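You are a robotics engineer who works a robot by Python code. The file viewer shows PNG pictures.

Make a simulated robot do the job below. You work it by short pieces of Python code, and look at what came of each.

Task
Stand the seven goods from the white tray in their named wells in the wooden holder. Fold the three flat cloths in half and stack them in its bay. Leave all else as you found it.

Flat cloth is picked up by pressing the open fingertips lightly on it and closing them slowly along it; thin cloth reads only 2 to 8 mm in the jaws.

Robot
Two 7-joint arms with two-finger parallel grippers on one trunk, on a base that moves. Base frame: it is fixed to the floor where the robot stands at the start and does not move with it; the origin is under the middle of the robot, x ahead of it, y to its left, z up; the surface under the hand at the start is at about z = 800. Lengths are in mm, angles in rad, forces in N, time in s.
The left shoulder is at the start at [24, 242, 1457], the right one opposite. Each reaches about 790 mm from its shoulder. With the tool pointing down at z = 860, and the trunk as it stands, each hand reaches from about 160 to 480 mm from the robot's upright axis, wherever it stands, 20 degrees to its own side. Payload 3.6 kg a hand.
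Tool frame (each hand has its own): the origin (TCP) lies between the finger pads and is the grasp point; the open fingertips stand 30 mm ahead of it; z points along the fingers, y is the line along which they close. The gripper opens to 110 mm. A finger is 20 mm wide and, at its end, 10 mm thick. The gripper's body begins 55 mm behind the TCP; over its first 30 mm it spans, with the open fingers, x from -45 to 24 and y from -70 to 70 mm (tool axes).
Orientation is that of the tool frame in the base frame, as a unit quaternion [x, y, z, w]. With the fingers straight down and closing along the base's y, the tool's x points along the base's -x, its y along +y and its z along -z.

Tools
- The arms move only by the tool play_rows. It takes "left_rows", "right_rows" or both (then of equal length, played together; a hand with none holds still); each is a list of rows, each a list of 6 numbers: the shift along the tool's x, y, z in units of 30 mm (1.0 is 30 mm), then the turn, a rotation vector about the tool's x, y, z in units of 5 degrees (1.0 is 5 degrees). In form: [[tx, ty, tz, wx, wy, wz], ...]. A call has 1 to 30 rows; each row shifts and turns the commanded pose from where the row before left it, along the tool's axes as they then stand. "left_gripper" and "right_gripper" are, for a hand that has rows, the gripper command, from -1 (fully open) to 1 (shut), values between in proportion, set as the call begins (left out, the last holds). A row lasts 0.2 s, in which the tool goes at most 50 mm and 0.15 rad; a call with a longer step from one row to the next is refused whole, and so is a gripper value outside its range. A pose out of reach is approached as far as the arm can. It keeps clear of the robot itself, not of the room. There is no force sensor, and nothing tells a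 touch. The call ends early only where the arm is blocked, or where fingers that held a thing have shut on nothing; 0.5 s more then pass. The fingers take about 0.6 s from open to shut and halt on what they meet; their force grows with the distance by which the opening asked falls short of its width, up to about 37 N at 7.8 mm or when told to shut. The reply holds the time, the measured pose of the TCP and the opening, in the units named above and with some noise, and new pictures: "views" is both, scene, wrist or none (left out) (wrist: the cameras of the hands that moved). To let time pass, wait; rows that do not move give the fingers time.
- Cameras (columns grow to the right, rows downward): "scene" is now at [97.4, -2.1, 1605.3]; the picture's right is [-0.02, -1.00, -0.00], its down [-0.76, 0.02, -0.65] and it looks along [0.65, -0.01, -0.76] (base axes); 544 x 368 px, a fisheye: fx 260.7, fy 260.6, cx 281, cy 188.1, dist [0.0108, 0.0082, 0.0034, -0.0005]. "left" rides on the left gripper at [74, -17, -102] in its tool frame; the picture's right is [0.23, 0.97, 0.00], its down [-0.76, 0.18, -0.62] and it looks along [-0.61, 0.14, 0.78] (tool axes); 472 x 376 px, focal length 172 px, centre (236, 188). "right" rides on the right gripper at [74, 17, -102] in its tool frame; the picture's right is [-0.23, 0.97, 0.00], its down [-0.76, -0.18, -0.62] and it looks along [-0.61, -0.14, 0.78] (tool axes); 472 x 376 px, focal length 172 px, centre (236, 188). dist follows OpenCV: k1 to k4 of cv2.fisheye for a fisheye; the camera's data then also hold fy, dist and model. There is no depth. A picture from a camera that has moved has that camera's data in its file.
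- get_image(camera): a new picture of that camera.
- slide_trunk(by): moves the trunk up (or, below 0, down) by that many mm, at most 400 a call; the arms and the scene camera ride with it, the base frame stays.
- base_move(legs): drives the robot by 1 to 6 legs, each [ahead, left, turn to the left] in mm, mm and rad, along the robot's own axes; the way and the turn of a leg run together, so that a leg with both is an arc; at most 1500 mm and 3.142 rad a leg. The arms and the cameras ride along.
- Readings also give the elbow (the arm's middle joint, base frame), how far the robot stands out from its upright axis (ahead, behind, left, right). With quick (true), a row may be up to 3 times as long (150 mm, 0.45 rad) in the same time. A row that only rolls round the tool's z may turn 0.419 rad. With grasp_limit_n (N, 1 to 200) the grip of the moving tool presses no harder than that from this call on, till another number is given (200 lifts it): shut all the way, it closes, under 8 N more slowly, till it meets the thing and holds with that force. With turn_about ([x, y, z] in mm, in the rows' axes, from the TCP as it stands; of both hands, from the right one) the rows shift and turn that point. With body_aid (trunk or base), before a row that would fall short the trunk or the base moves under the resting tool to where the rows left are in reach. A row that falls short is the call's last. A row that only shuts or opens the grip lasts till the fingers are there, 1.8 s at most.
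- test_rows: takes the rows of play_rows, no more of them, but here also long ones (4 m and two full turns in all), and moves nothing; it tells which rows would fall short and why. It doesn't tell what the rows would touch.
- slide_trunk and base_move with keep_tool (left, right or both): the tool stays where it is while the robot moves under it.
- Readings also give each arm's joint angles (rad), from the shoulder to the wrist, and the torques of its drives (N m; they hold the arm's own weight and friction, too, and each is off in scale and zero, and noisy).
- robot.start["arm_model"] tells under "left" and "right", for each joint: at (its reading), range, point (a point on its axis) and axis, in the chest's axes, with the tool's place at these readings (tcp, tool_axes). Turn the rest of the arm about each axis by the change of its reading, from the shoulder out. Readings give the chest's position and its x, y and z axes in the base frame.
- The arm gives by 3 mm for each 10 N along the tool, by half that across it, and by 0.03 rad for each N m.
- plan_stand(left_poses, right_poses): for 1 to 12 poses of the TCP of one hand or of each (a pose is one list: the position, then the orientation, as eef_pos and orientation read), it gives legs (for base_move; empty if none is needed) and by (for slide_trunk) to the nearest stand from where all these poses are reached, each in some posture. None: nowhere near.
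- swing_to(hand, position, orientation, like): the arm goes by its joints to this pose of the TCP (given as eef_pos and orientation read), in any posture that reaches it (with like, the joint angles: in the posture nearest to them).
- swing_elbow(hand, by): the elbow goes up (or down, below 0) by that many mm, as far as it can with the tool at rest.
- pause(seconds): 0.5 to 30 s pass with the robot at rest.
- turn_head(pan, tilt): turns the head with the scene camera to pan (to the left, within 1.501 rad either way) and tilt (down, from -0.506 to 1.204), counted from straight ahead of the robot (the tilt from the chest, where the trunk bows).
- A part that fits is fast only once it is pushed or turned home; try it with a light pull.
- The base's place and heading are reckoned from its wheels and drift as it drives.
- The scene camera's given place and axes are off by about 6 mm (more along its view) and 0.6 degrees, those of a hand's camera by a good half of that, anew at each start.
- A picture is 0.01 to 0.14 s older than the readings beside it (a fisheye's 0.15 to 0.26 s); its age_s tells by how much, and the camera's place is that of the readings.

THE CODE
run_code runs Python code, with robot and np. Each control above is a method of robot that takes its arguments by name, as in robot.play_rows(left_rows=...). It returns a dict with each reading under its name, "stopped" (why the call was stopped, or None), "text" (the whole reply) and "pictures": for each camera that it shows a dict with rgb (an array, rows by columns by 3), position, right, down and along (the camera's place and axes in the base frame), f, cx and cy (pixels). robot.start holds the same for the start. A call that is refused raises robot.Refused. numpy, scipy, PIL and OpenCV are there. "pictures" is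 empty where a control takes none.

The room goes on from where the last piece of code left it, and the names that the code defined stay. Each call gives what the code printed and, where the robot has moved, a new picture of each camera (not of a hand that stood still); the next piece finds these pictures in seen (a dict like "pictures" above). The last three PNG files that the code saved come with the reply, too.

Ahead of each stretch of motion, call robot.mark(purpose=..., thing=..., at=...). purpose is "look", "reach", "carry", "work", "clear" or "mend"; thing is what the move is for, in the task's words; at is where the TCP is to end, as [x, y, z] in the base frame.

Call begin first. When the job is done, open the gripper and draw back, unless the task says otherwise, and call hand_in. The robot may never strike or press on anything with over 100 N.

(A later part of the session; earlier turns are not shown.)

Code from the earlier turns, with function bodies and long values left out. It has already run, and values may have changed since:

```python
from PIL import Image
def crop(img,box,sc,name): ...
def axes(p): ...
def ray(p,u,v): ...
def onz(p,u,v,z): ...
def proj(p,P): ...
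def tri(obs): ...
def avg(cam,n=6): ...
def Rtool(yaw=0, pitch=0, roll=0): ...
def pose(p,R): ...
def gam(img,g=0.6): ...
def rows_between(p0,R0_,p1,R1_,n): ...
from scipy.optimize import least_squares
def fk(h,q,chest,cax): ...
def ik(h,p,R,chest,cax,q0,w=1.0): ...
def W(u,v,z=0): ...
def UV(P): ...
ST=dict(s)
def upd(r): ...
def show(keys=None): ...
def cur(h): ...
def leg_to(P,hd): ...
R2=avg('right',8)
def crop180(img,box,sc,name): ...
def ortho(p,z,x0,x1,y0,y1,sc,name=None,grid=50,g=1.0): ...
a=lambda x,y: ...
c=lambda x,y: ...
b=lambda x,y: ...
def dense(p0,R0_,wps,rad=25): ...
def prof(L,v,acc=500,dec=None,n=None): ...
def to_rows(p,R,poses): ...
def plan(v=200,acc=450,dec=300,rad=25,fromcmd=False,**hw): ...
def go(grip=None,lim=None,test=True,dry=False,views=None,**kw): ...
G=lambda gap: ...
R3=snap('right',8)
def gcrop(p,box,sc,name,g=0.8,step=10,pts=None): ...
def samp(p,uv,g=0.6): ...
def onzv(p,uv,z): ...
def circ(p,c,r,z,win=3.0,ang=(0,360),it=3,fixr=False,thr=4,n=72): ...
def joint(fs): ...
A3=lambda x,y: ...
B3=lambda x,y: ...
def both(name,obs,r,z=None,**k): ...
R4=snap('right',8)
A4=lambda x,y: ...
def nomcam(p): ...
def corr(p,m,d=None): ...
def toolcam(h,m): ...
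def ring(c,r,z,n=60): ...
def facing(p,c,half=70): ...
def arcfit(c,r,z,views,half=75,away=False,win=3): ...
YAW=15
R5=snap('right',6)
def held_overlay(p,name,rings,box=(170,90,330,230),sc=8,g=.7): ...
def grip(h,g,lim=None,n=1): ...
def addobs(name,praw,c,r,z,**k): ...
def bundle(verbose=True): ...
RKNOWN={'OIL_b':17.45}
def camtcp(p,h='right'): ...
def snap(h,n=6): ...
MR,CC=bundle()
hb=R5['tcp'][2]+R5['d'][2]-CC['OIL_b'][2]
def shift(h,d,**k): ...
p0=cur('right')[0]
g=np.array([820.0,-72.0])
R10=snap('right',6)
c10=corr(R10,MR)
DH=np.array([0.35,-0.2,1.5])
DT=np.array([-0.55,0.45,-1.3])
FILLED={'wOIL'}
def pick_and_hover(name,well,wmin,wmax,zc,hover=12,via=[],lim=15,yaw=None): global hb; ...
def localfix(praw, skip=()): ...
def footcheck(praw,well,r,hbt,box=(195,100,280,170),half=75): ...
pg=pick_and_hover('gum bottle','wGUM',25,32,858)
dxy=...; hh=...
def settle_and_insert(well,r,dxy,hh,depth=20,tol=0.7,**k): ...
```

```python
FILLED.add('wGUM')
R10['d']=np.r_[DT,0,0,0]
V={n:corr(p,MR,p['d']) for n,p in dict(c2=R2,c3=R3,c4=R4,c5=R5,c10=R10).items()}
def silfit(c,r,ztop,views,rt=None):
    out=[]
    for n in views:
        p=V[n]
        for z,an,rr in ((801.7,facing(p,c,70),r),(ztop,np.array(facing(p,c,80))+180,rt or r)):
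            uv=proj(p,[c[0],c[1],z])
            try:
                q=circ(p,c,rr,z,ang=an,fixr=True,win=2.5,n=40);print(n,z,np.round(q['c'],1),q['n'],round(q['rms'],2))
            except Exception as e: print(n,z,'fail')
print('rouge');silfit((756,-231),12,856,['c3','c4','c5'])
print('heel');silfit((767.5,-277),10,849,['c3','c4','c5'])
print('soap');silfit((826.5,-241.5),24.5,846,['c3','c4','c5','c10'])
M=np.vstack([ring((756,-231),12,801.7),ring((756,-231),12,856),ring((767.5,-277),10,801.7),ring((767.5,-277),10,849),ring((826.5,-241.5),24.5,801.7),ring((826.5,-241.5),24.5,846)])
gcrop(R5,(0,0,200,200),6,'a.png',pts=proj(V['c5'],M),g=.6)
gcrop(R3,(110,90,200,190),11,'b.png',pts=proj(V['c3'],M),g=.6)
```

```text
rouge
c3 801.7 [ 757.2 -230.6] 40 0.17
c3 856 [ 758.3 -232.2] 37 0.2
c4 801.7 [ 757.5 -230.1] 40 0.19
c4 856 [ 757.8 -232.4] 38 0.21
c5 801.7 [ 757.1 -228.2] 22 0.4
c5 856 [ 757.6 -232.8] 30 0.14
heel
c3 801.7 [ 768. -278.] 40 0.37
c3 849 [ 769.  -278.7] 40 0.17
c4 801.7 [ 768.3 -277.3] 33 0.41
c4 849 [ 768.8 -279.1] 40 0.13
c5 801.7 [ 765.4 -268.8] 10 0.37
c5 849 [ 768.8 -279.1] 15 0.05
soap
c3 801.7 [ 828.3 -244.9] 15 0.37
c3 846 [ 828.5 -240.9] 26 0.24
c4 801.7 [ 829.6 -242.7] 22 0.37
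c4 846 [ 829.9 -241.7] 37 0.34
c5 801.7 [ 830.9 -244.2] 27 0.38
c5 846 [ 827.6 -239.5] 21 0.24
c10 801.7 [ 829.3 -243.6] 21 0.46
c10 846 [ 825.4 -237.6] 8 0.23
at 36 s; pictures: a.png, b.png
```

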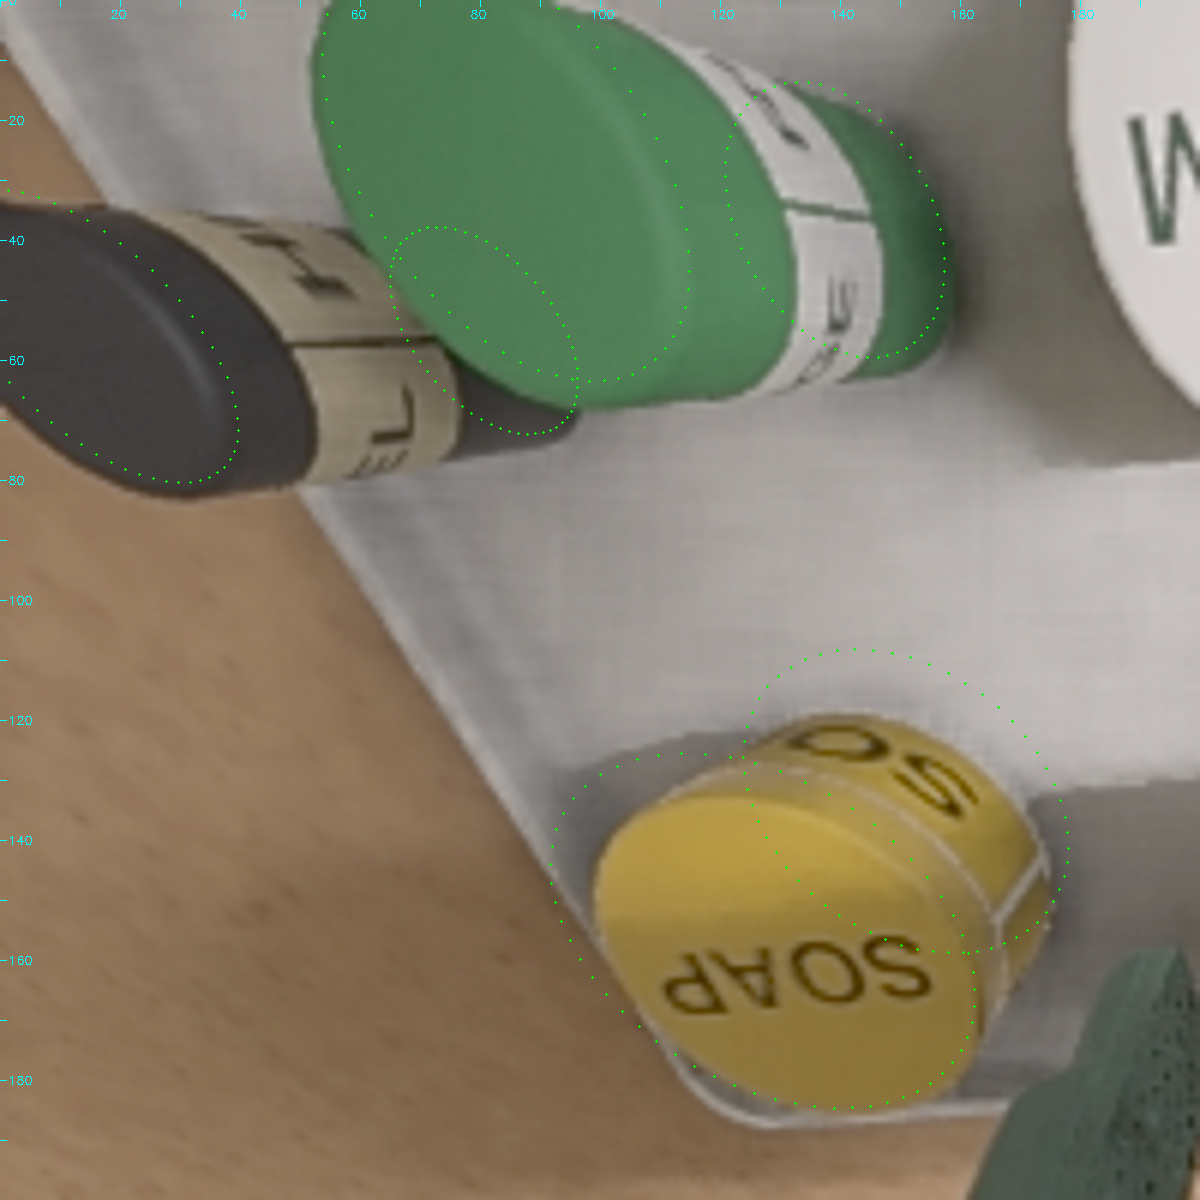

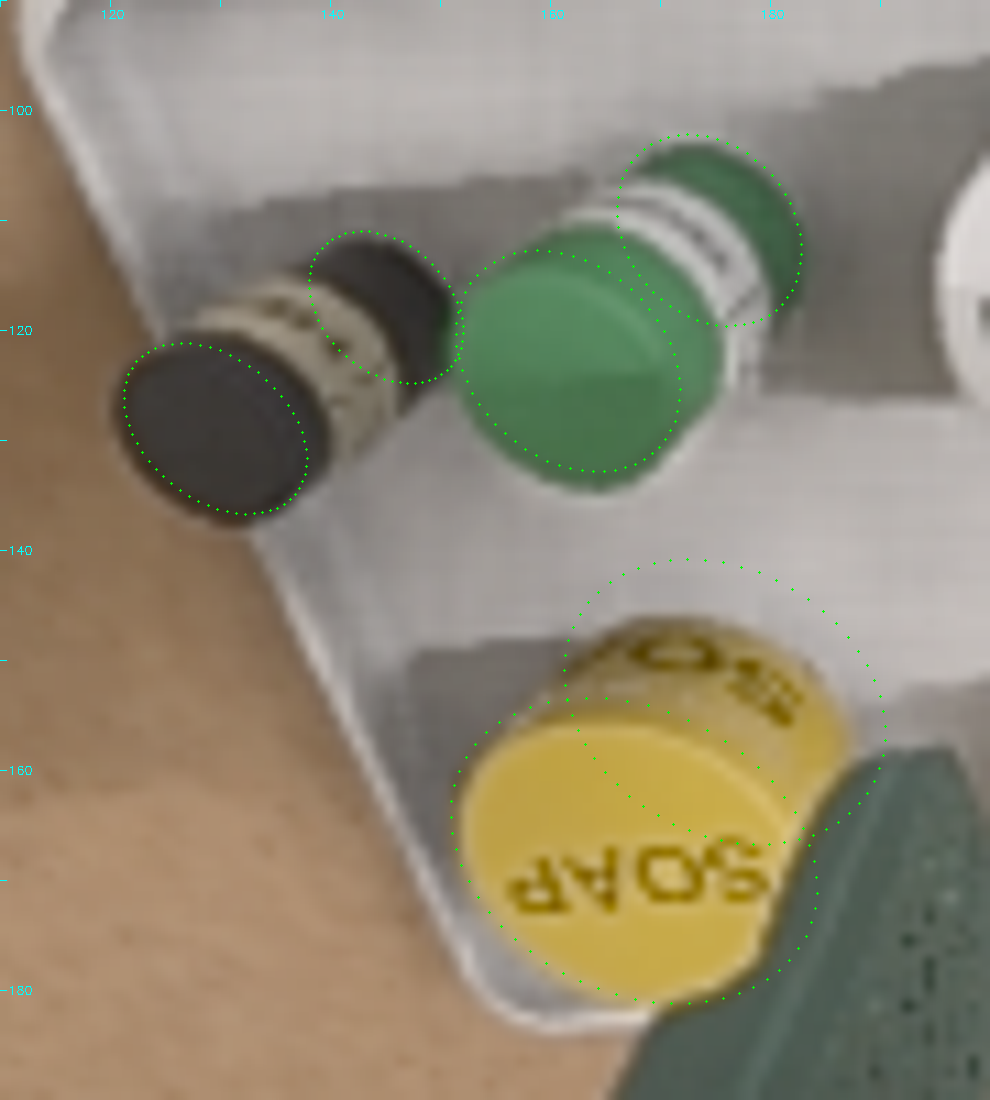

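```python
def release_and_reach(prev,name,g,zt,gap,ztravel,r,top,yaw=None,gap0=None,box=(170,110,330,240)):
    yaw=YAW if yaw is None else yaw
    p0=cur('right')[0]
    robot.mark(purpose='clear',thing=prev,at=[float(p0[0]),float(p0[1]),float(ztravel)])
    grip('right',G(gap0 or gap))
    p0=cur('right')[0];g=np.array(g)-DT[:2]
    robot.mark(purpose='reach',thing=name,at=[float(g[0]),float(g[1]),float(zt)])
    r_=go(right=[((p0[0],p0[1],ztravel),None),((g[0],g[1],ztravel),Rtool(yaw)),((g[0],g[1],zt),Rtool(yaw))],v=220,dec=200,rad=25,grip=G(gap))
    p=snap('right',6);c=corr(p,MR)
    held_overlay(c,'a.png',[(g,r,803),(g,r,top+1.3)],box=box,sc=int(1300/(box[2]-box[0])))
    q=circ(c,g,r,803,ang=facing(c,g,75),fixr=True);print('foot rel tcp',np.round(q['c']-p['tcp'][:2],1),q['n'])
    return p
R12=release_and_reach('gum bottle','rouge stick',(757.3,-230.5),863,39,938,12,859)
```

```text
gap 109.8 38.8 t 36.7
right n 16 pos [ 756.7 -231.3  862.7] err [-1.1 -0.4 -0.3] rot [ 0.4 -0.1 -0.4] gap 38.8 q [0.789, 0.258, 1.407, 1.459, 1.689, 2.244, 1.237] elb [553.2, -30.0, 1014.0]
tcp by cam [ 756.5  -231.25  862.65] reading [756.7, -231.3, 862.7]
foot rel tcp [ 2.4 -0.4] 68
at 40 s; pictures: scene, right, a.png
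```

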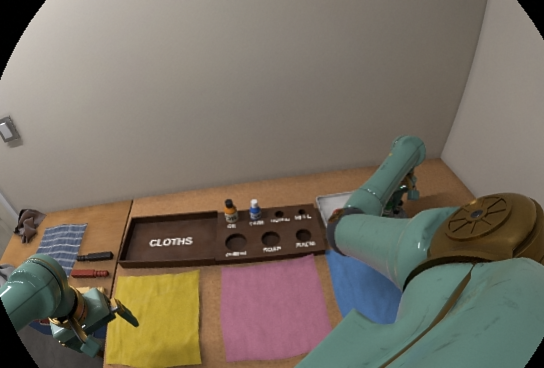

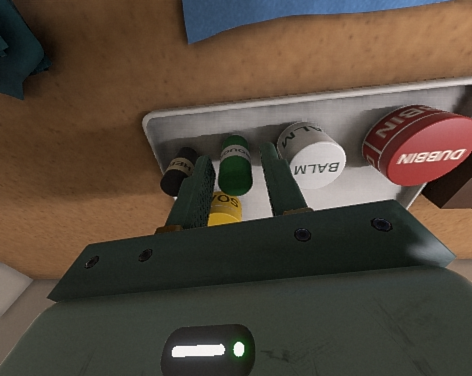

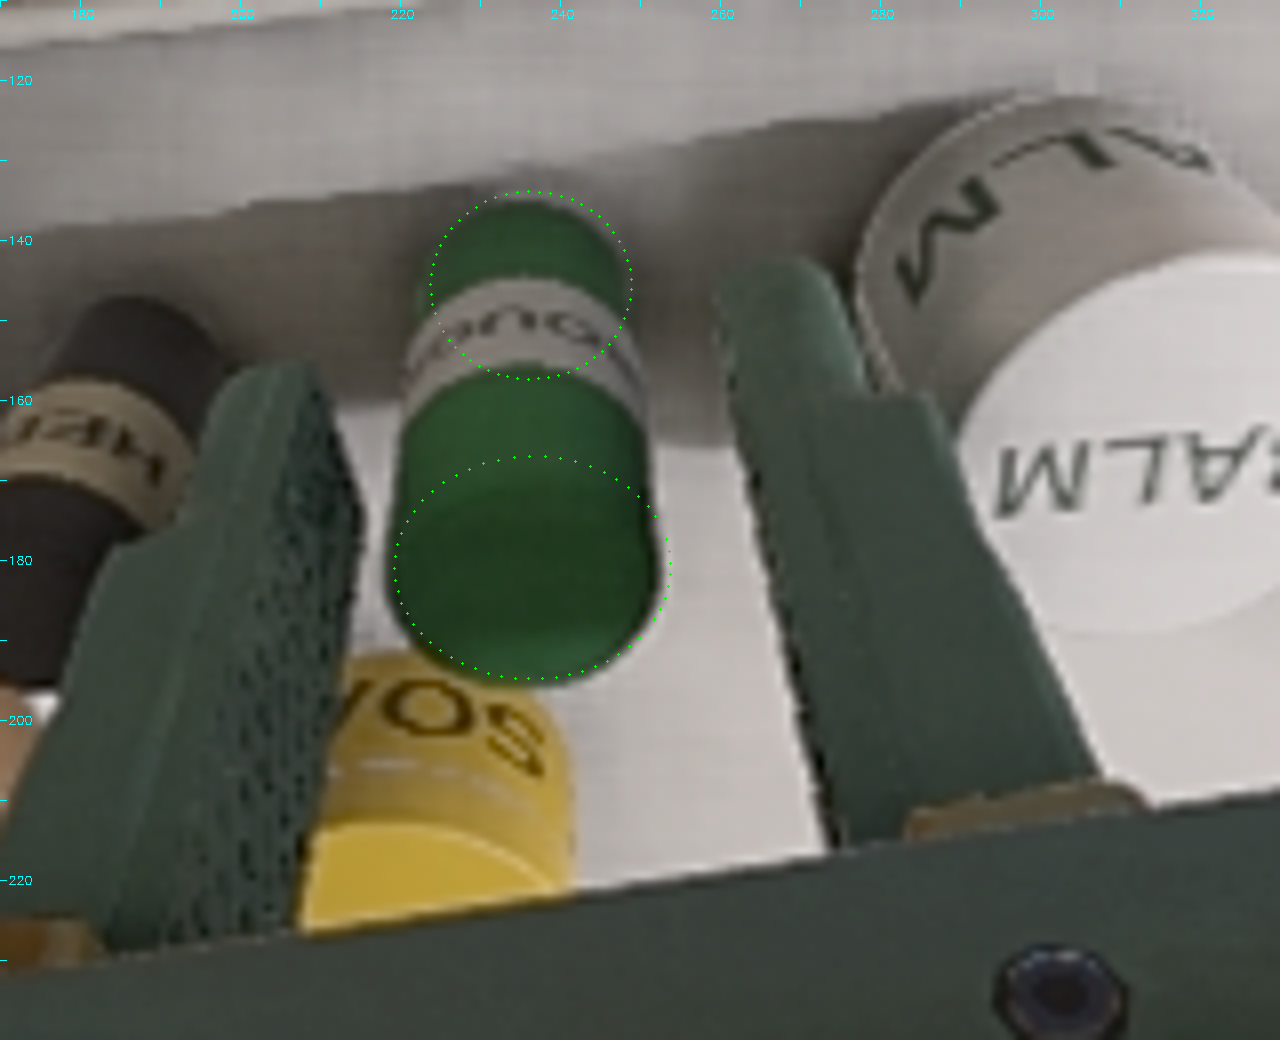

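```python
addobs('BALM',R12,CC['BALM'],20.8,846.8);addobs('DUBBIN',R12,CC['DUBBIN'],28.4,839)
addobs('BALM',R10,CC['BALM'],20.8,846.8);addobs('DUBBIN',R10,CC['DUBBIN'],28.4,839);addobs('wHEEL',R10,CC['wHEEL'],11.1,826.3)
for pr in(R3,R4,R12): addobs('ROUGE_b',pr,(758,-231),12,803,ang=facing(pr,(758,-231),70),fixr=True,win=2.5)
RKNOWN.update(GUM_b=14.5,OIL_b=17.5,ROUGE_b=12)
MR,CC=bundle()
def pick_and_hover(name,well,wmin,wmax,zc,r,d0,hover=7,via=[],lim=15,yaw=None,half=75):
    global hb
    yaw=YAW if yaw is None else yaw
    grip('right',1,lim)
    if not wmin<ST['right_finger_gap']<wmax: print('unexpected width');return None
    pg=snap('right',4);p0=pg['tcp'];hb=p0[2]+d0[2]-CC['OIL_b'][2];w=CC[well]
    c=corr(pg,MR);q=circ(c,p0,r,p0[2]-hb,ang=facing(c,p0,half),fixr=True,win=4)
    off=Rtool(yaw)@pg['R'].T@np.r_[q['c']-p0[:2],-hb];print('hb',hb,'foot offset',np.round(off,2),q['n'])
    tg=np.array([w[0],w[1],w[2]+hover])-off-DH
    robot.mark(purpose='carry',thing=name+' to its well',at=[float(tg[0]),float(tg[1]),float(tg[2]-hover-19)])
    zt=max(zc+hb,tg[2]+20)
    go(right=[((p0[0],p0[1],zt),None)]+[((x,y,zt),Rtool(yaw)) for x,y in via]+[((tg[0],tg[1],zt),Rtool(yaw)),(tg,Rtool(yaw))],v=220,dec=200,rad=22)
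    return pg
DH=np.array([0,-0.45,1.2])
pg=pick_and_hover('rouge stick','wROUGE',21,27,866,12,R12['d'],hover=9)
if pg is not None:
    R13=snap('right',8);dxy,hh=footcheck(R13,'wROUGE',12,hb)
```

```text
BALM [ 753.1 -171.1] 20.58 56 0.17
DUBBIN [745.4 -82.9] 28.77 55 0.22
BALM [ 752.  -170.5] 20.75 46 0.18
DUBBIN [744.2 -83.7] 28.35 46 0.1
wHEEL [779.9  27.9] 11.19 72 0.08
ROUGE_b [ 757.6 -230.7] 12 72 0.16
ROUGE_b [ 758.3 -230.7] 12 72 0.19
ROUGE_b [ 758.9 -231.6] 12 69 0.2
cost 125.8 mount [-0.86  0.14  9.79 -0.11 -0.06 -0.3   0.93 -0.54]
[ 689.   88. 1010.] [ 1.07 -1.02  0.85  0.06 -0.03 -0.03]
[ 755. -140.  975.] [-0.36  0.22 -0.99 -0.02 -0.05 -0.03]
[ 811. -162.  946.] [-0.13  0.2  -0.62  0.05  0.15  0.02]
[767. 234. 922.] [ 0.52 -0.86  1.96 -0.08 -0.02 -0.04]
[768. 233. 894.] [ 0.51 -0.17  1.71 -0.13 -0.07  0.01]
[820. -71. 865.] [-0.74  0.5  -0.17 -0.04 -0.11  0.09]
[ 756. -231.  863.] [-0.87  0.72 -1.58 -0.01  0.07  0.05]
[ 831. -161.  867.] [-0.17  0.4  -1.11  0.05  0.07  0.06]
wBALM [694.1   33.62 825.44  21.66]
wHEEL [779.25  28.8  825.44  11.15]
wROUGE [775.47  95.52 825.44  13.13]
wGUM [771.64 163.28 825.44  15.59]
wSOAP [688.99 123.48 825.44  25.75]
wOIL [767.49 233.03 825.44  18.52]
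DUBBIN [743.65 -83.31 838.18  28.46]
BALM [ 751.79 -170.98  845.81   20.75]
OIL [ 829.31 -161.33  891.32   10.6 ]
GUM [819.68 -71.73 882.32   8.78]
wDUBBIN [683.64 218.18 825.44  29.69]
OIL_b [ 829.31 -161.33  802.13   17.65]
GUM_b [819.68 -71.73 802.13  14.5 ]
ROUGE_b [ 757.71 -230.72  802.13   12.12]
gap 109.8 23.9 t 41.3
tcp by cam [ 756.14 -230.46  862.94] reading [756.0, -230.7, 863.0]
hb 59.229896022077696 foot offset [  0.68  -2.62 -59.22] 33
right n 14 pos [774.3  98.9 890.7] err [-0.5  0.3 -1.8] rot [0.  0.  0.1] gap 23.9 q [0.876, -0.206, 0.843, 1.426, 1.609, 2.299, 1.929] elb [488.9, 111.0, 1031.0]
tcp by cam [773.95  99.1  890.57] reading [774.3, 98.9, 890.7]
wells used ['wBALM', 'wHEEL', 'wSOAP', 'wDUBBIN'] d [-0.09 -0.48  1.38  0.01  0.05 -0.05] cost 5.1
foot [775.43  98.67] 64 rel tcp [1.57 0.06] well [775.47  95.52] [775.16  95.47] need [ 0.04 -3.15] [-0.28 -3.2 ] height 7.3
at 44 s; pictures: scene, right, a.png
```

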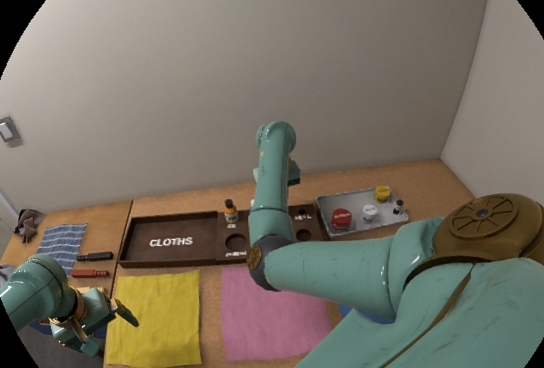

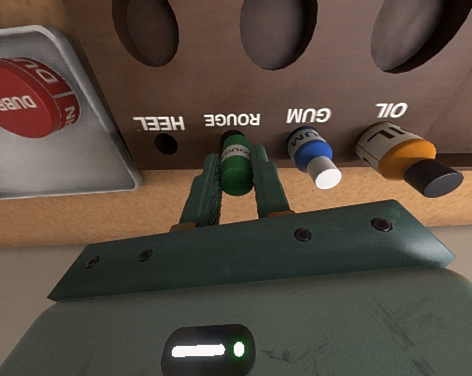

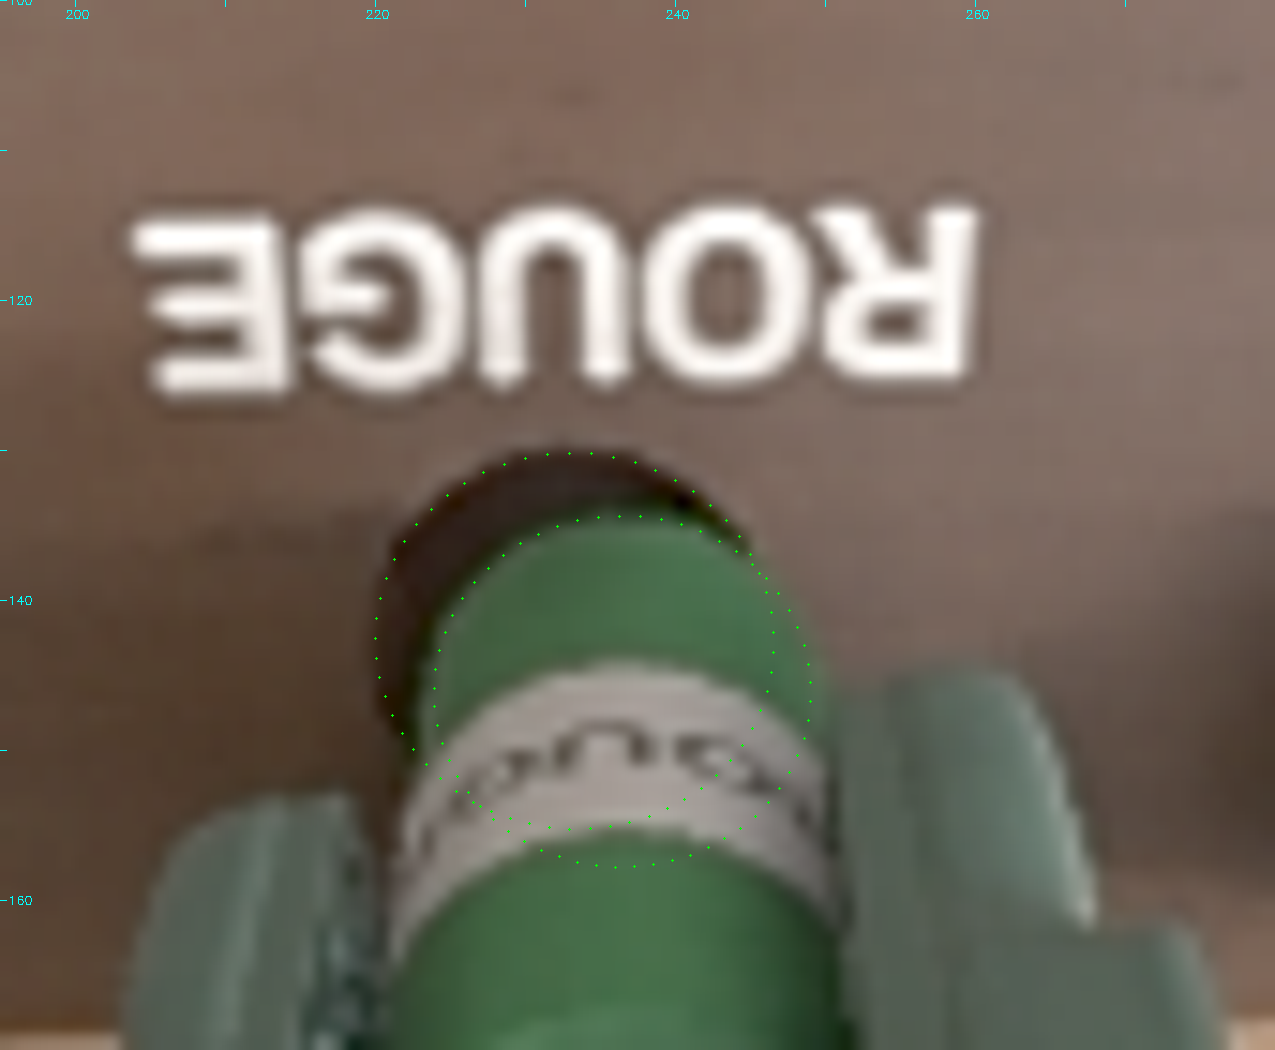

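```python
def settle_and_insert(well,r,dxy,hh,depth=19,tol=0.7,**k):
    if np.linalg.norm(dxy)>tol:
        shift('right',[dxy[0],dxy[1],-max(hh-4.5,0)],v=40,dec=100)
        p=snap('right',8);dxy,hh=footcheck(p,well,r,hb,**k)
        if np.linalg.norm(dxy)>1.3: print('not lined up');return dxy,hh
    else: p=snap('right',2)
    tq0=ST['right_joint torques'];p0,R_=cur('right');q=p0+[dxy[0],dxy[1],0]
    go(right=[(q+[0,0,-1.5],R_),(q+[0,0,-(hh+depth)],R_)],v=40,dec=100,rad=1)
    p2=snap('right',4);print(tq0,ST['right_joint torques'])
    Image.fromarray(np.hstack([np.array(Image.fromarray(gam(x['rgb'],.6)).crop((180,90,295,215)).resize((690,750),Image.BICUBIC)) for x in (p,p2)])).save('b.png')
settle_and_insert('wROUGE',12,dxy,hh)
```

```text
right n 2 pos [774.6  95.6 887.8] err [ 0.8 -0.3  0. ] rot [-0.  -0.1  0. ] gap 23.9 q [0.869, -0.201, 0.846, 1.426, 1.62, 2.29, 1.93] elb [488.9, 109.0, 1029.0]
tcp by cam [774.47  95.67 887.78] reading [774.6, 95.6, 887.8]
wells used ['wBALM', 'wHEEL', 'wSOAP', 'wDUBBIN'] d [-0.1  -0.3   0.81 -0.    0.04 -0.02] cost 4.6
foot [772.51  95.46] 65 rel tcp [-1.86  0.09] well [775.47  95.52] [775.18  95.35] need [2.96 0.06] [ 2.67 -0.11] height 3.9
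not lined up
at 45 s; pictures: scene, right, a.png
```

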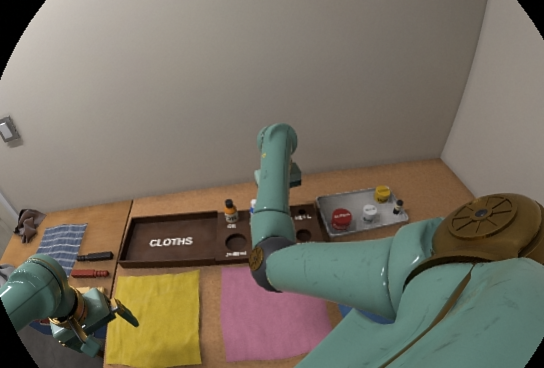

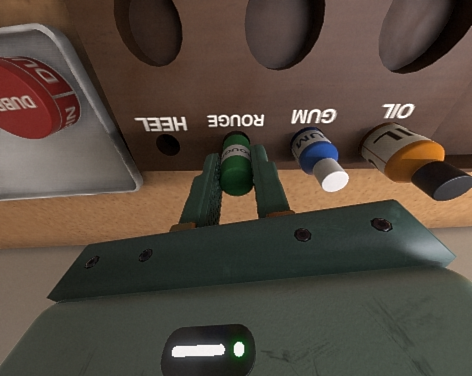

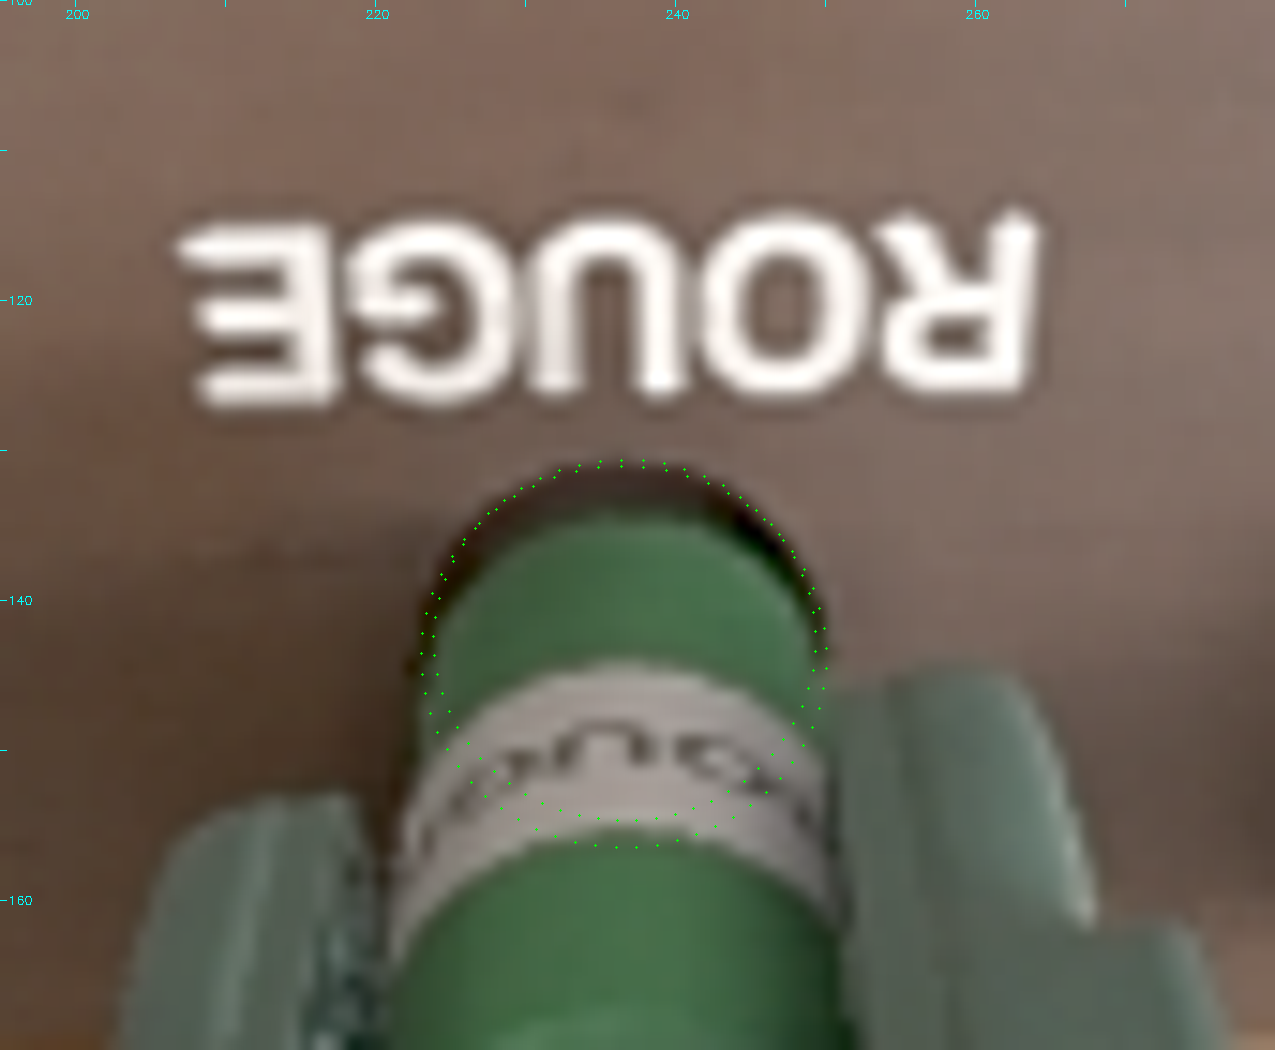

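```python
FOFF=np.array([1.57,0.06])
def footcheck(praw,well,r,hbt,box=(195,100,280,170),half=75,win=0.6):
    localfix(praw,skip=(well,))
    p=corr(praw,MR,praw['d']);t=praw['tcp']+praw['d'][:3];c0=t[:2]+FOFF
    w=CC[well]
    try:
        f=circ(p,c0,r,t[2]-hbt,ang=facing(p,t,half),fixr=True,win=win,it=1);fc=f['c'];print('foot fit rel tcp',np.round(fc-t[:2],2),f['n'],'prior',np.round(FOFF,2))
        if f['n']<45 or np.linalg.norm(fc-c0)>1.0: fc=c0
    except Exception: fc=c0
    try:
        g=circ(p,w,w[3],w[2],ang=facing(p,w,65),fixr=True,win=0.5,it=1)['c']
        if np.linalg.norm(g-w[:2])>0.9: g=w[:2]
    except Exception: g=w[:2]
    print('foot',np.round(fc,2),'well',np.round(w[:2],2),np.round(g,2),'need',np.round((w[:2]+g)/2-fc,2),'height',round(t[2]-hbt-w[2],1))
    held_overlay(p,'a.png',[(fc,r,t[2]-hbt),(w,w[3],w[2])],box=box,sc=int(1100/(box[2]-box[0])),g=.6)
    return (w[:2]+g)/2-fc,t[2]-hbt-w[2]
p=snap('right',8);dxy,hh=footcheck(p,'wROUGE',12,hb)
if np.linalg.norm(dxy)<1.0: settle_and_insert('wROUGE',12,dxy,hh,tol=1.0)
```

```text
tcp by cam [774.47  95.67 887.78] reading [np.float64(774.4675432572012), np.float64(95.66771393576785), np.float64(887.7812661926408)]
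wells used ['wBALM', 'wHEEL', 'wSOAP', 'wDUBBIN'] d [-0.09 -0.3   0.81 -0.    0.05 -0.02] cost 4.7
foot fit rel tcp [1.44 0.31] 72 prior [1.57 0.06]
foot [775.81  95.68] well [775.47  95.52] [775.19  95.35] need [-0.48 -0.25] height 3.9
tcp by cam [774.47  95.67 887.78] reading [np.float64(774.4675432572012), np.float64(95.66771393576785), np.float64(887.7812661926408)]
right n 5 pos [773.4  94.7 864.5] err [-0.6 -0.7 -0.4] rot [-0.   0.1 -0. ] gap 23.9 q [0.838, -0.192, 0.85, 1.384, 1.709, 2.204, 2.009] elb [485.1, 103.0, 1022.0]
tcp by cam [773.19  94.92 864.62] reading [773.4, 94.7, 864.5]
[13.49, 1.34, -3.97, 4.68, -0.09, -0.01, -0.03] [14.6, 2.32, -4.29, 4.92, 0.02, -0.07, 0.06]
at 47 s; pictures: scene, right, a.png, b.png
```

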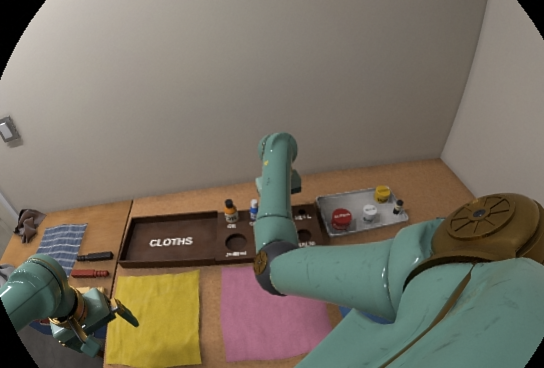

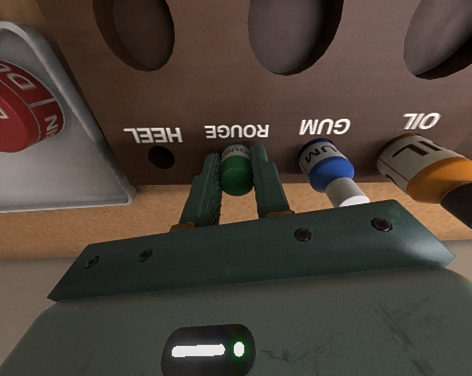

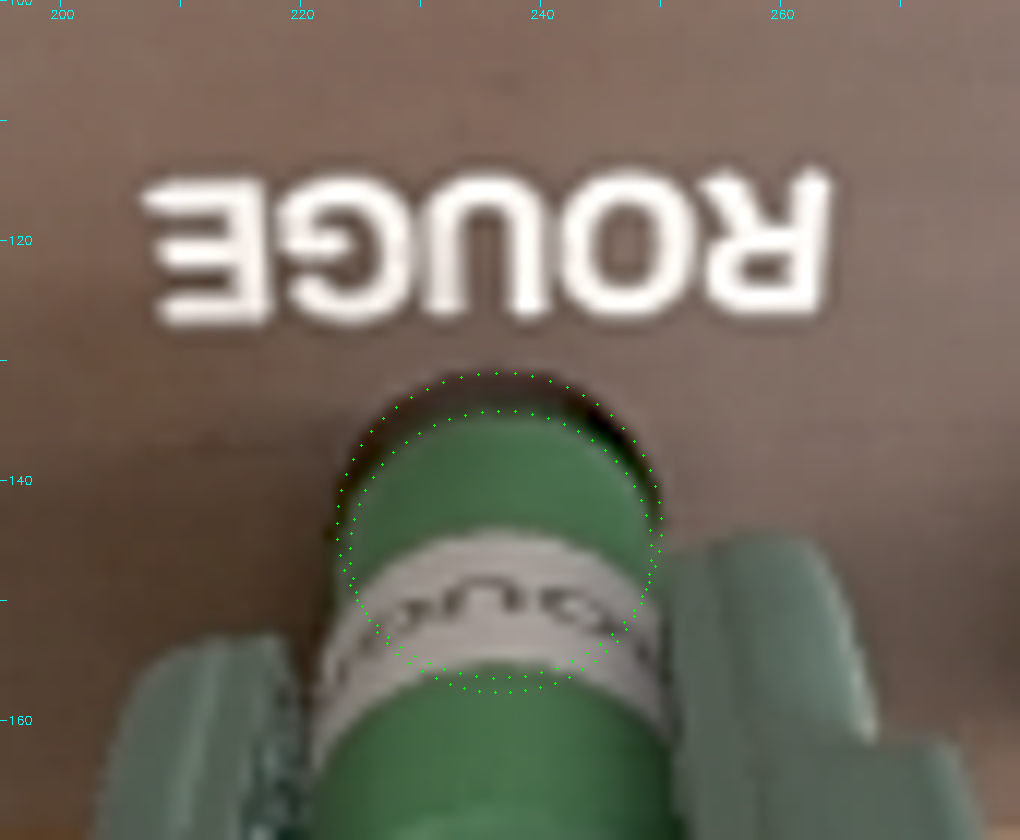

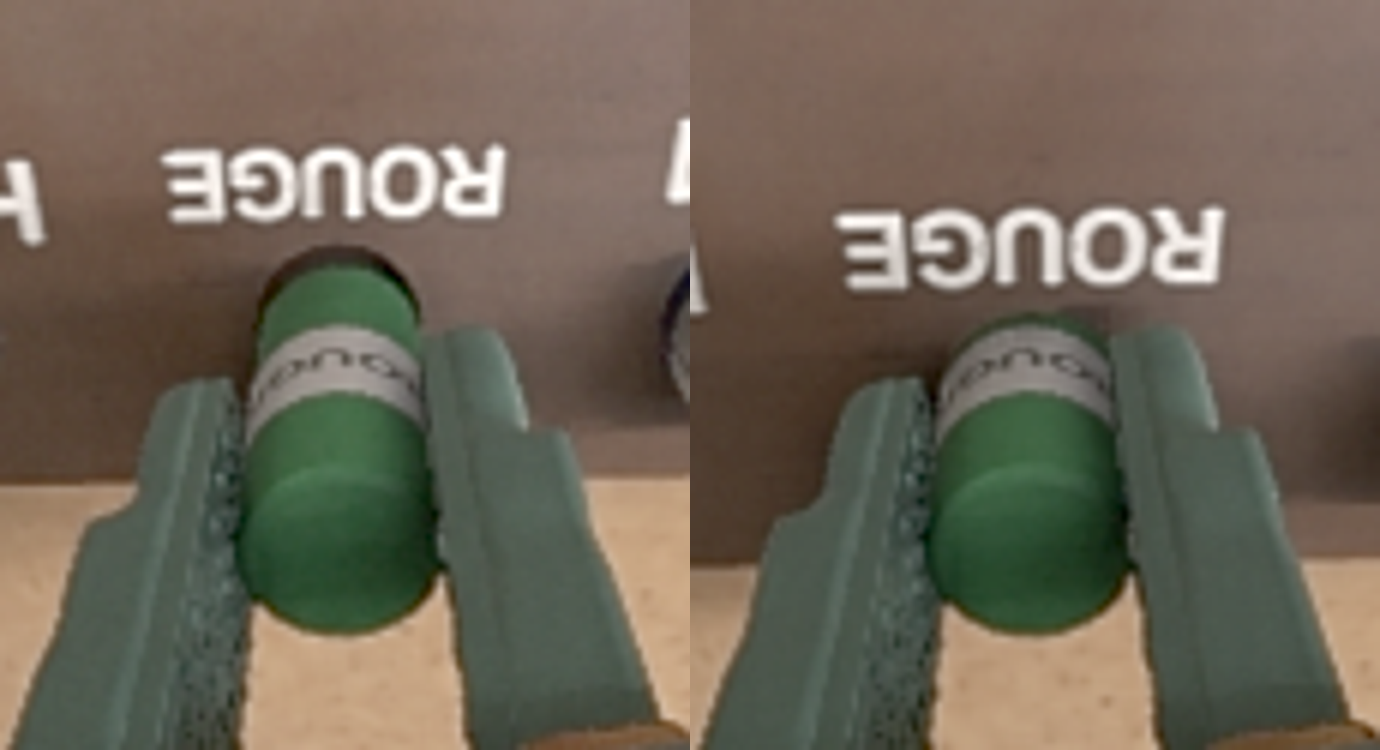

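```python
FILLED.add('wROUGE');DT=np.array([-0.9,0.75,-1.6])
R14=release_and_reach('rouge stick','heel stick',(768.6,-277.9),860,39,915,10,850.5)
```

```text
gap 109.8 39.1 t 47.3
right n 15 pos [ 770.2 -279.1  861.3] err [ 0.7 -0.5  1.3] rot [-0.1 -0.4  0.1] gap 39.1 q [0.759, 0.407, 1.426, 1.288, 1.782, 2.175, 1.274] elb [564.9, -75.0, 1024.2]
tcp by cam [ 769.99 -279.09  861.4 ] reading [770.2, -279.1, 861.3]
foot rel tcp [-0.   0.5] 60
at 51 s; pictures: scene, right, a.png
```

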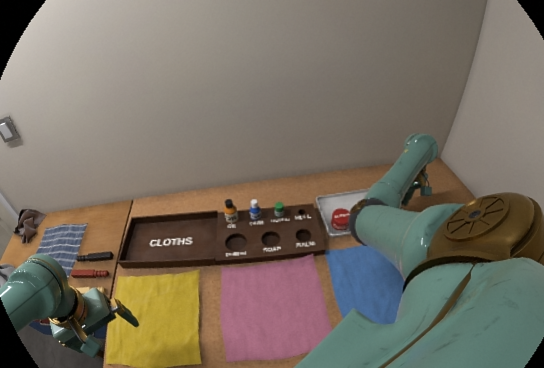

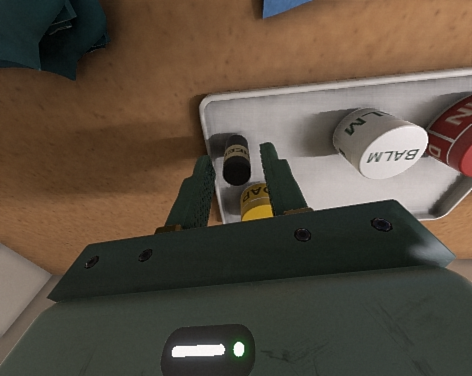

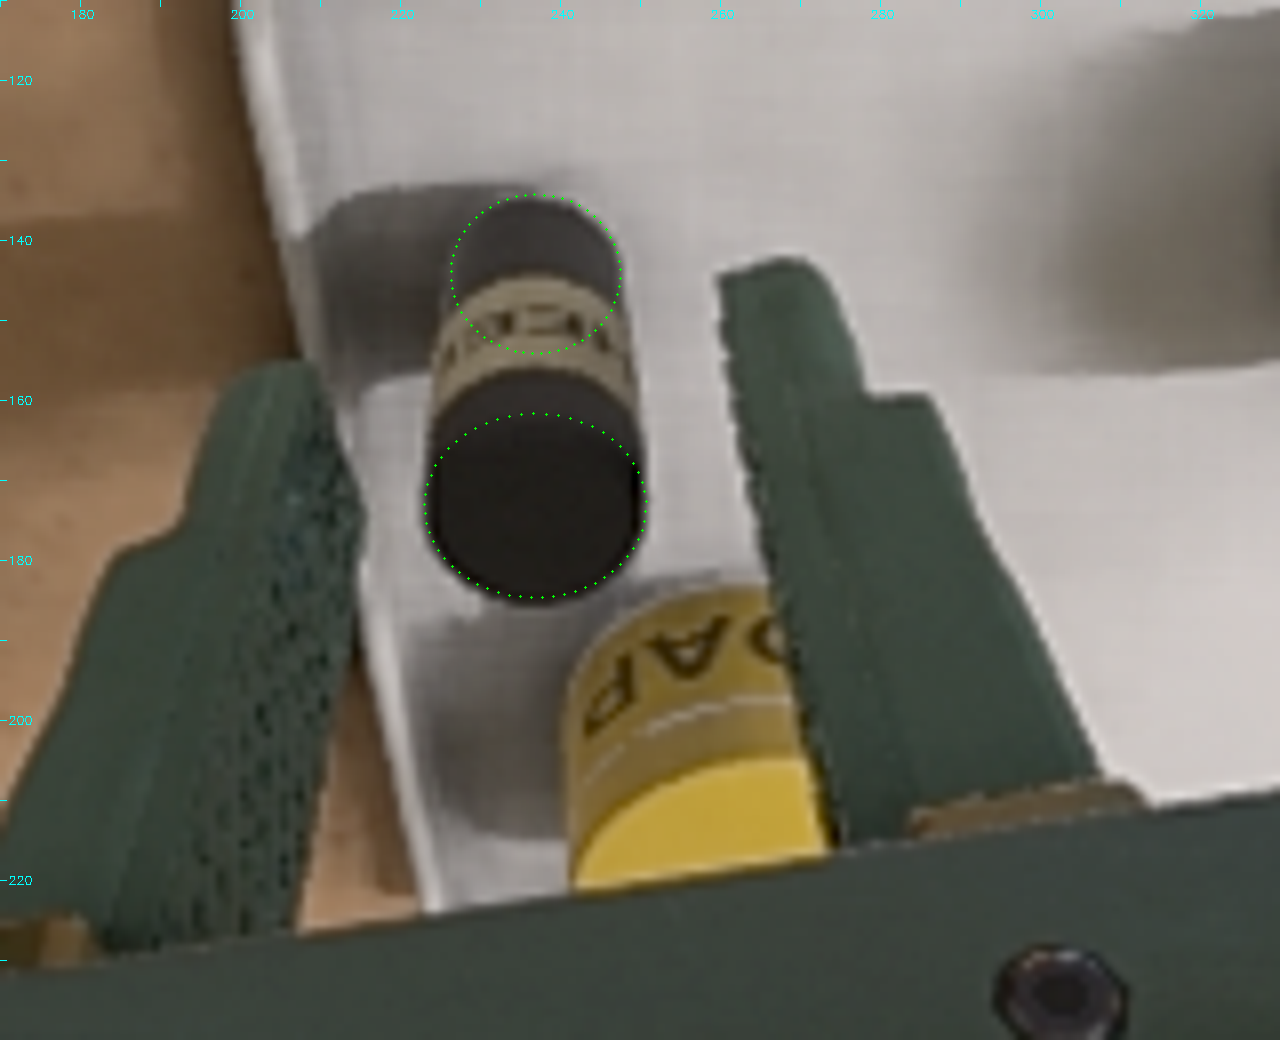

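```python
def pick_and_hover(name,well,wmin,wmax,zc,r,pre,d0,hover=7,via=[],lim=15,yaw=None,half=75,foot=None):
    global hb,FOFF
    yaw=YAW if yaw is None else yaw
    zf=CC['OIL_b'][2]-d0[2]
    if foot is None:
        c=corr(pre,MR);foot=circ(c,pre['tcp'],r,zf,ang=facing(c,pre['tcp'],half),fixr=True,win=3)['c']
    grip('right',1,lim)
    if not wmin<ST['right_finger_gap']<wmax: print('unexpected width');return None
    pg=snap('right',4);p0=pg['tcp'];hb=p0[2]-zf;w=CC[well]
    lo=pg['R'].T@np.r_[foot-p0[:2],-hb];print('foot in tool',np.round(lo,2));lo[1]=0
    off=Rtool(yaw)@lo;FOFF=off[:2]
    tg=np.array([w[0],w[1],w[2]+hover])-off-DH
    robot.mark(purpose='carry',thing=name+' to its well',at=[float(tg[0]),float(tg[1]),float(tg[2]-hover-19)])
    zt=max(zc+hb,tg[2]+20)
    go(right=[((p0[0],p0[1],zt),None)]+[((x,y,zt),Rtool(yaw)) for x,y in via]+[((tg[0],tg[1],zt),Rtool(yaw)),(tg,Rtool(yaw))],v=220,dec=200,rad=22)
    return pg
DH=np.array([-0.1,-0.3,0.6])
pg=pick_and_hover('heel stick','wHEEL',17,23,866,10,R14,np.array([-.9,.7,-1.6]),hover=8)
if pg is not None:
    R15=snap('right',8);dxy,hh=footcheck(R15,'wHEEL',10,hb)
```

```text
gap 109.8 19.8 t 52.1
tcp by cam [ 769.8  -279.07  861.65] reading [770.0, -279.1, 861.7]
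foot in tool [ 0.18  0.66 57.92]
right n 13 pos [779.6  29.3 890.1] err [ 0.1  0.2 -0.7] rot [-0.1 -0.   0.2] gap 19.8 q [0.874, -0.141, 0.969, 1.501, 1.573, 2.32, 1.728] elb [502.0, 94.1, 1027.0]
tcp by cam [779.47  29.45 890.03] reading [779.6, 29.3, 890.1]
wells used ['wBALM', 'wSOAP'] d [-0.69 -0.37  0.73  0.01  0.02 -0.05] cost 2.8
foot fit rel tcp [-0.34  0.06] 55 prior [-0.17 -0.05]
foot [778.44  29.13] well [779.25  28.8 ] [778.95  28.48] need [ 0.66 -0.5 ] height 7.4
at 55 s; pictures: scene, right, a.png
```

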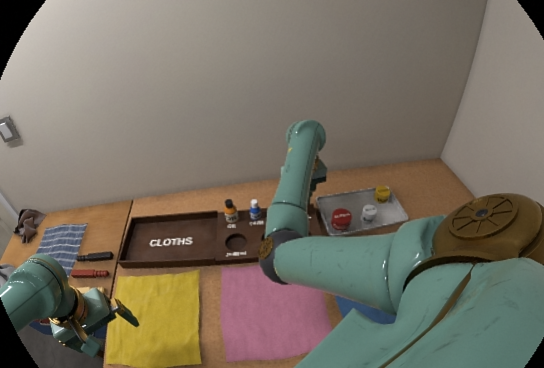

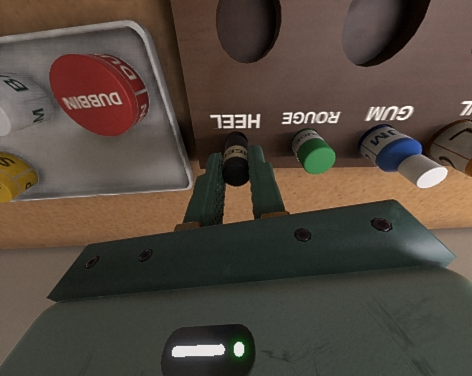

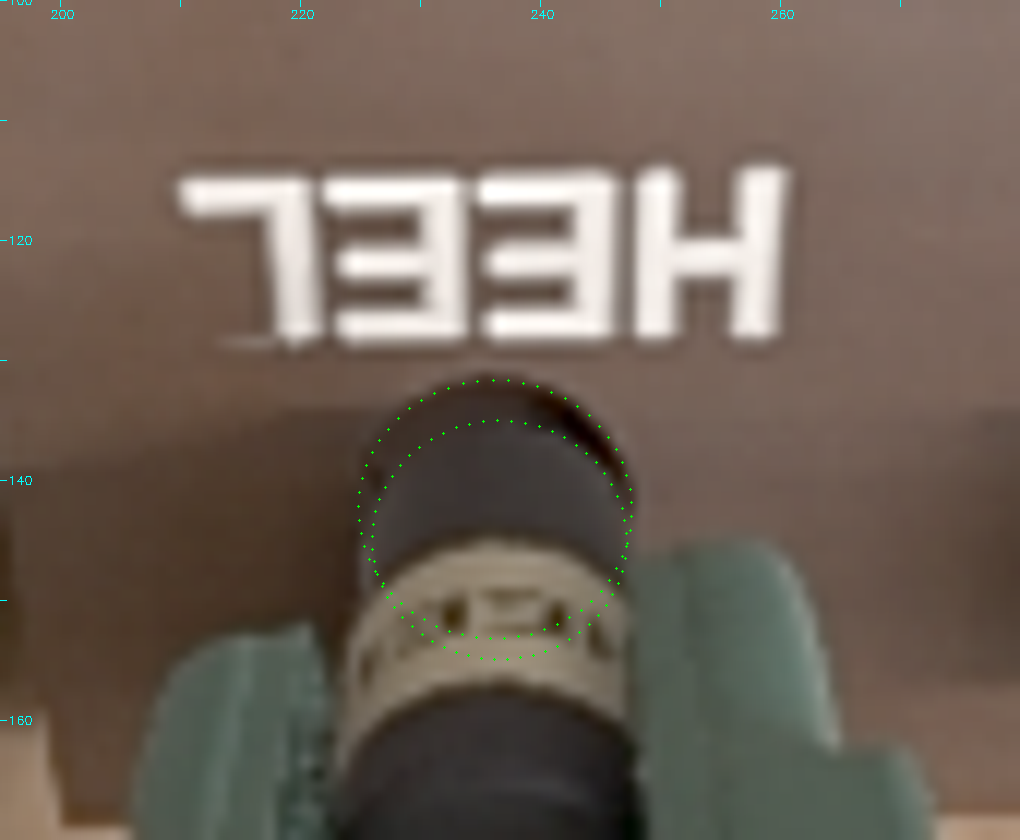

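```python
settle_and_insert('wHEEL',10,dxy,hh,tol=1.0,depth=19.5)
for pr in(R3,R4,R5,R10):
    d=pr['d'];c=corr(pr,MR)
    try:
        addobs('SOAP_b',pr,(835-d[0],-245-d[1]),24.5,802.1-d[2],ang=facing(c,(835,-245),65),fixr=True,win=3.5)
        addobs('SOAP',pr,(835-d[0],-245-d[1]),24.5,840-d[2],fixr=True,win=3.5)
    except Exception as e: print(e)
RKNOWN.update(SOAP_b=24.6)
MR,CC=bundle()
gcrop(R5,(80,100,200,200),9,'c.png',pts=proj(corr(R5,MR,R5['d']),np.vstack([ring(CC['SOAP'],CC['SOAP'][3],CC['SOAP'][2]),ring(CC['SOAP'],24.6,CC['SOAP_b'][2])])),g=.6)
```

```text
tcp by cam [779.47  29.45 890.03] reading [np.float64(779.4705440479809), np.float64(29.449798841221984), np.float64(890.0313589586514)]
right n 5 pos [779.6  28.5 863.7] err [-0.5 -0.5  0.6] rot [ 0.   0.1 -0. ] gap 19.8 q [0.834, -0.127, 0.969, 1.447, 1.684, 2.224, 1.827] elb [497.9, 85.1, 1017.2]
tcp by cam [779.64  28.7  863.81] reading [779.6, 28.5, 863.7]
[12.99, 2.83, -4.63, 5.04, 0.05, -0.1, -0.01] [13.1, 3.36, -3.87, 4.32, 0.03, -0.08, 0.05]
SOAP_b [ 835.9 -246.5] 24.5 59 0.35
SOAP [ 833.4 -244.5] 24.5 49 0.36
SOAP_b [ 837.  -247.6] 24.5 51 0.36
SOAP [ 834.9 -245.9] 24.5 56 0.33
SOAP_b [ 836.4 -247. ] 24.5 59 0.28
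SOAP [ 834.3 -244.7] 24.5 48 0.33
SOAP_b [ 836.5 -248.7] 24.5 70 0.19
SOAP [ 833.6 -243.4] 24.5 41 0.39
cost 170.5 mount [-0.99  0.21  9.84 -0.08 -0.01 -0.28  0.92 -0.54]
[ 689.   88. 1010.] [ 0.79 -0.93  0.6   0.03 -0.14 -0.05]
[ 755. -140.  975.] [-0.76  0.68 -0.8  -0.12 -0.14 -0.06]
[ 811. -162.  946.] [ 0.13  0.3  -0.67  0.06  0.2   0.03]
[767. 234. 922.] [ 0.54 -1.07  2.06 -0.1  -0.03 -0.05]
[768. 233. 894.] [ 0.51 -0.35  1.84 -0.15 -0.08 -0.  ]
[820. -71. 865.] [-0.2   0.22 -0.29  0.14  0.09  0.16]
[ 756. -231.  863.] [-0.79  0.84 -1.69  0.    0.05  0.06]
[ 831. -161.  867.] [-0.37  0.3  -0.98  0.09  0.03  0.07]
wBALM [694.12  33.62 825.71  21.63]
wHEEL [779.18  28.83 825.71  11.14]
wROUGE [775.43  95.44 825.71  13.11]
wGUM [771.6  163.1  825.71  15.57]
wSOAP [689.05 123.34 825.71  25.71]
wOIL [767.47 232.77 825.71  18.5 ]
DUBBIN [743.68 -83.2  838.26  28.46]
BALM [ 751.88 -170.83  845.71   20.76]
OIL [ 829.22 -161.18  891.49   10.6 ]
GUM [819.57 -71.65 882.46   8.76]
wDUBBIN [683.7  217.92 825.71  29.66]
OIL_b [ 829.22 -161.18  802.59   17.7 ]
GUM_b [819.57 -71.65 802.59  14.58]
ROUGE_b [ 757.65 -230.52  802.59   12.15]
SOAP_b [ 835.89 -246.5   802.59   24.5 ]
SOAP [ 835.89 -246.5   836.37   24.95]
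at 56 s; pictures: scene, right, b.png, c.png
```

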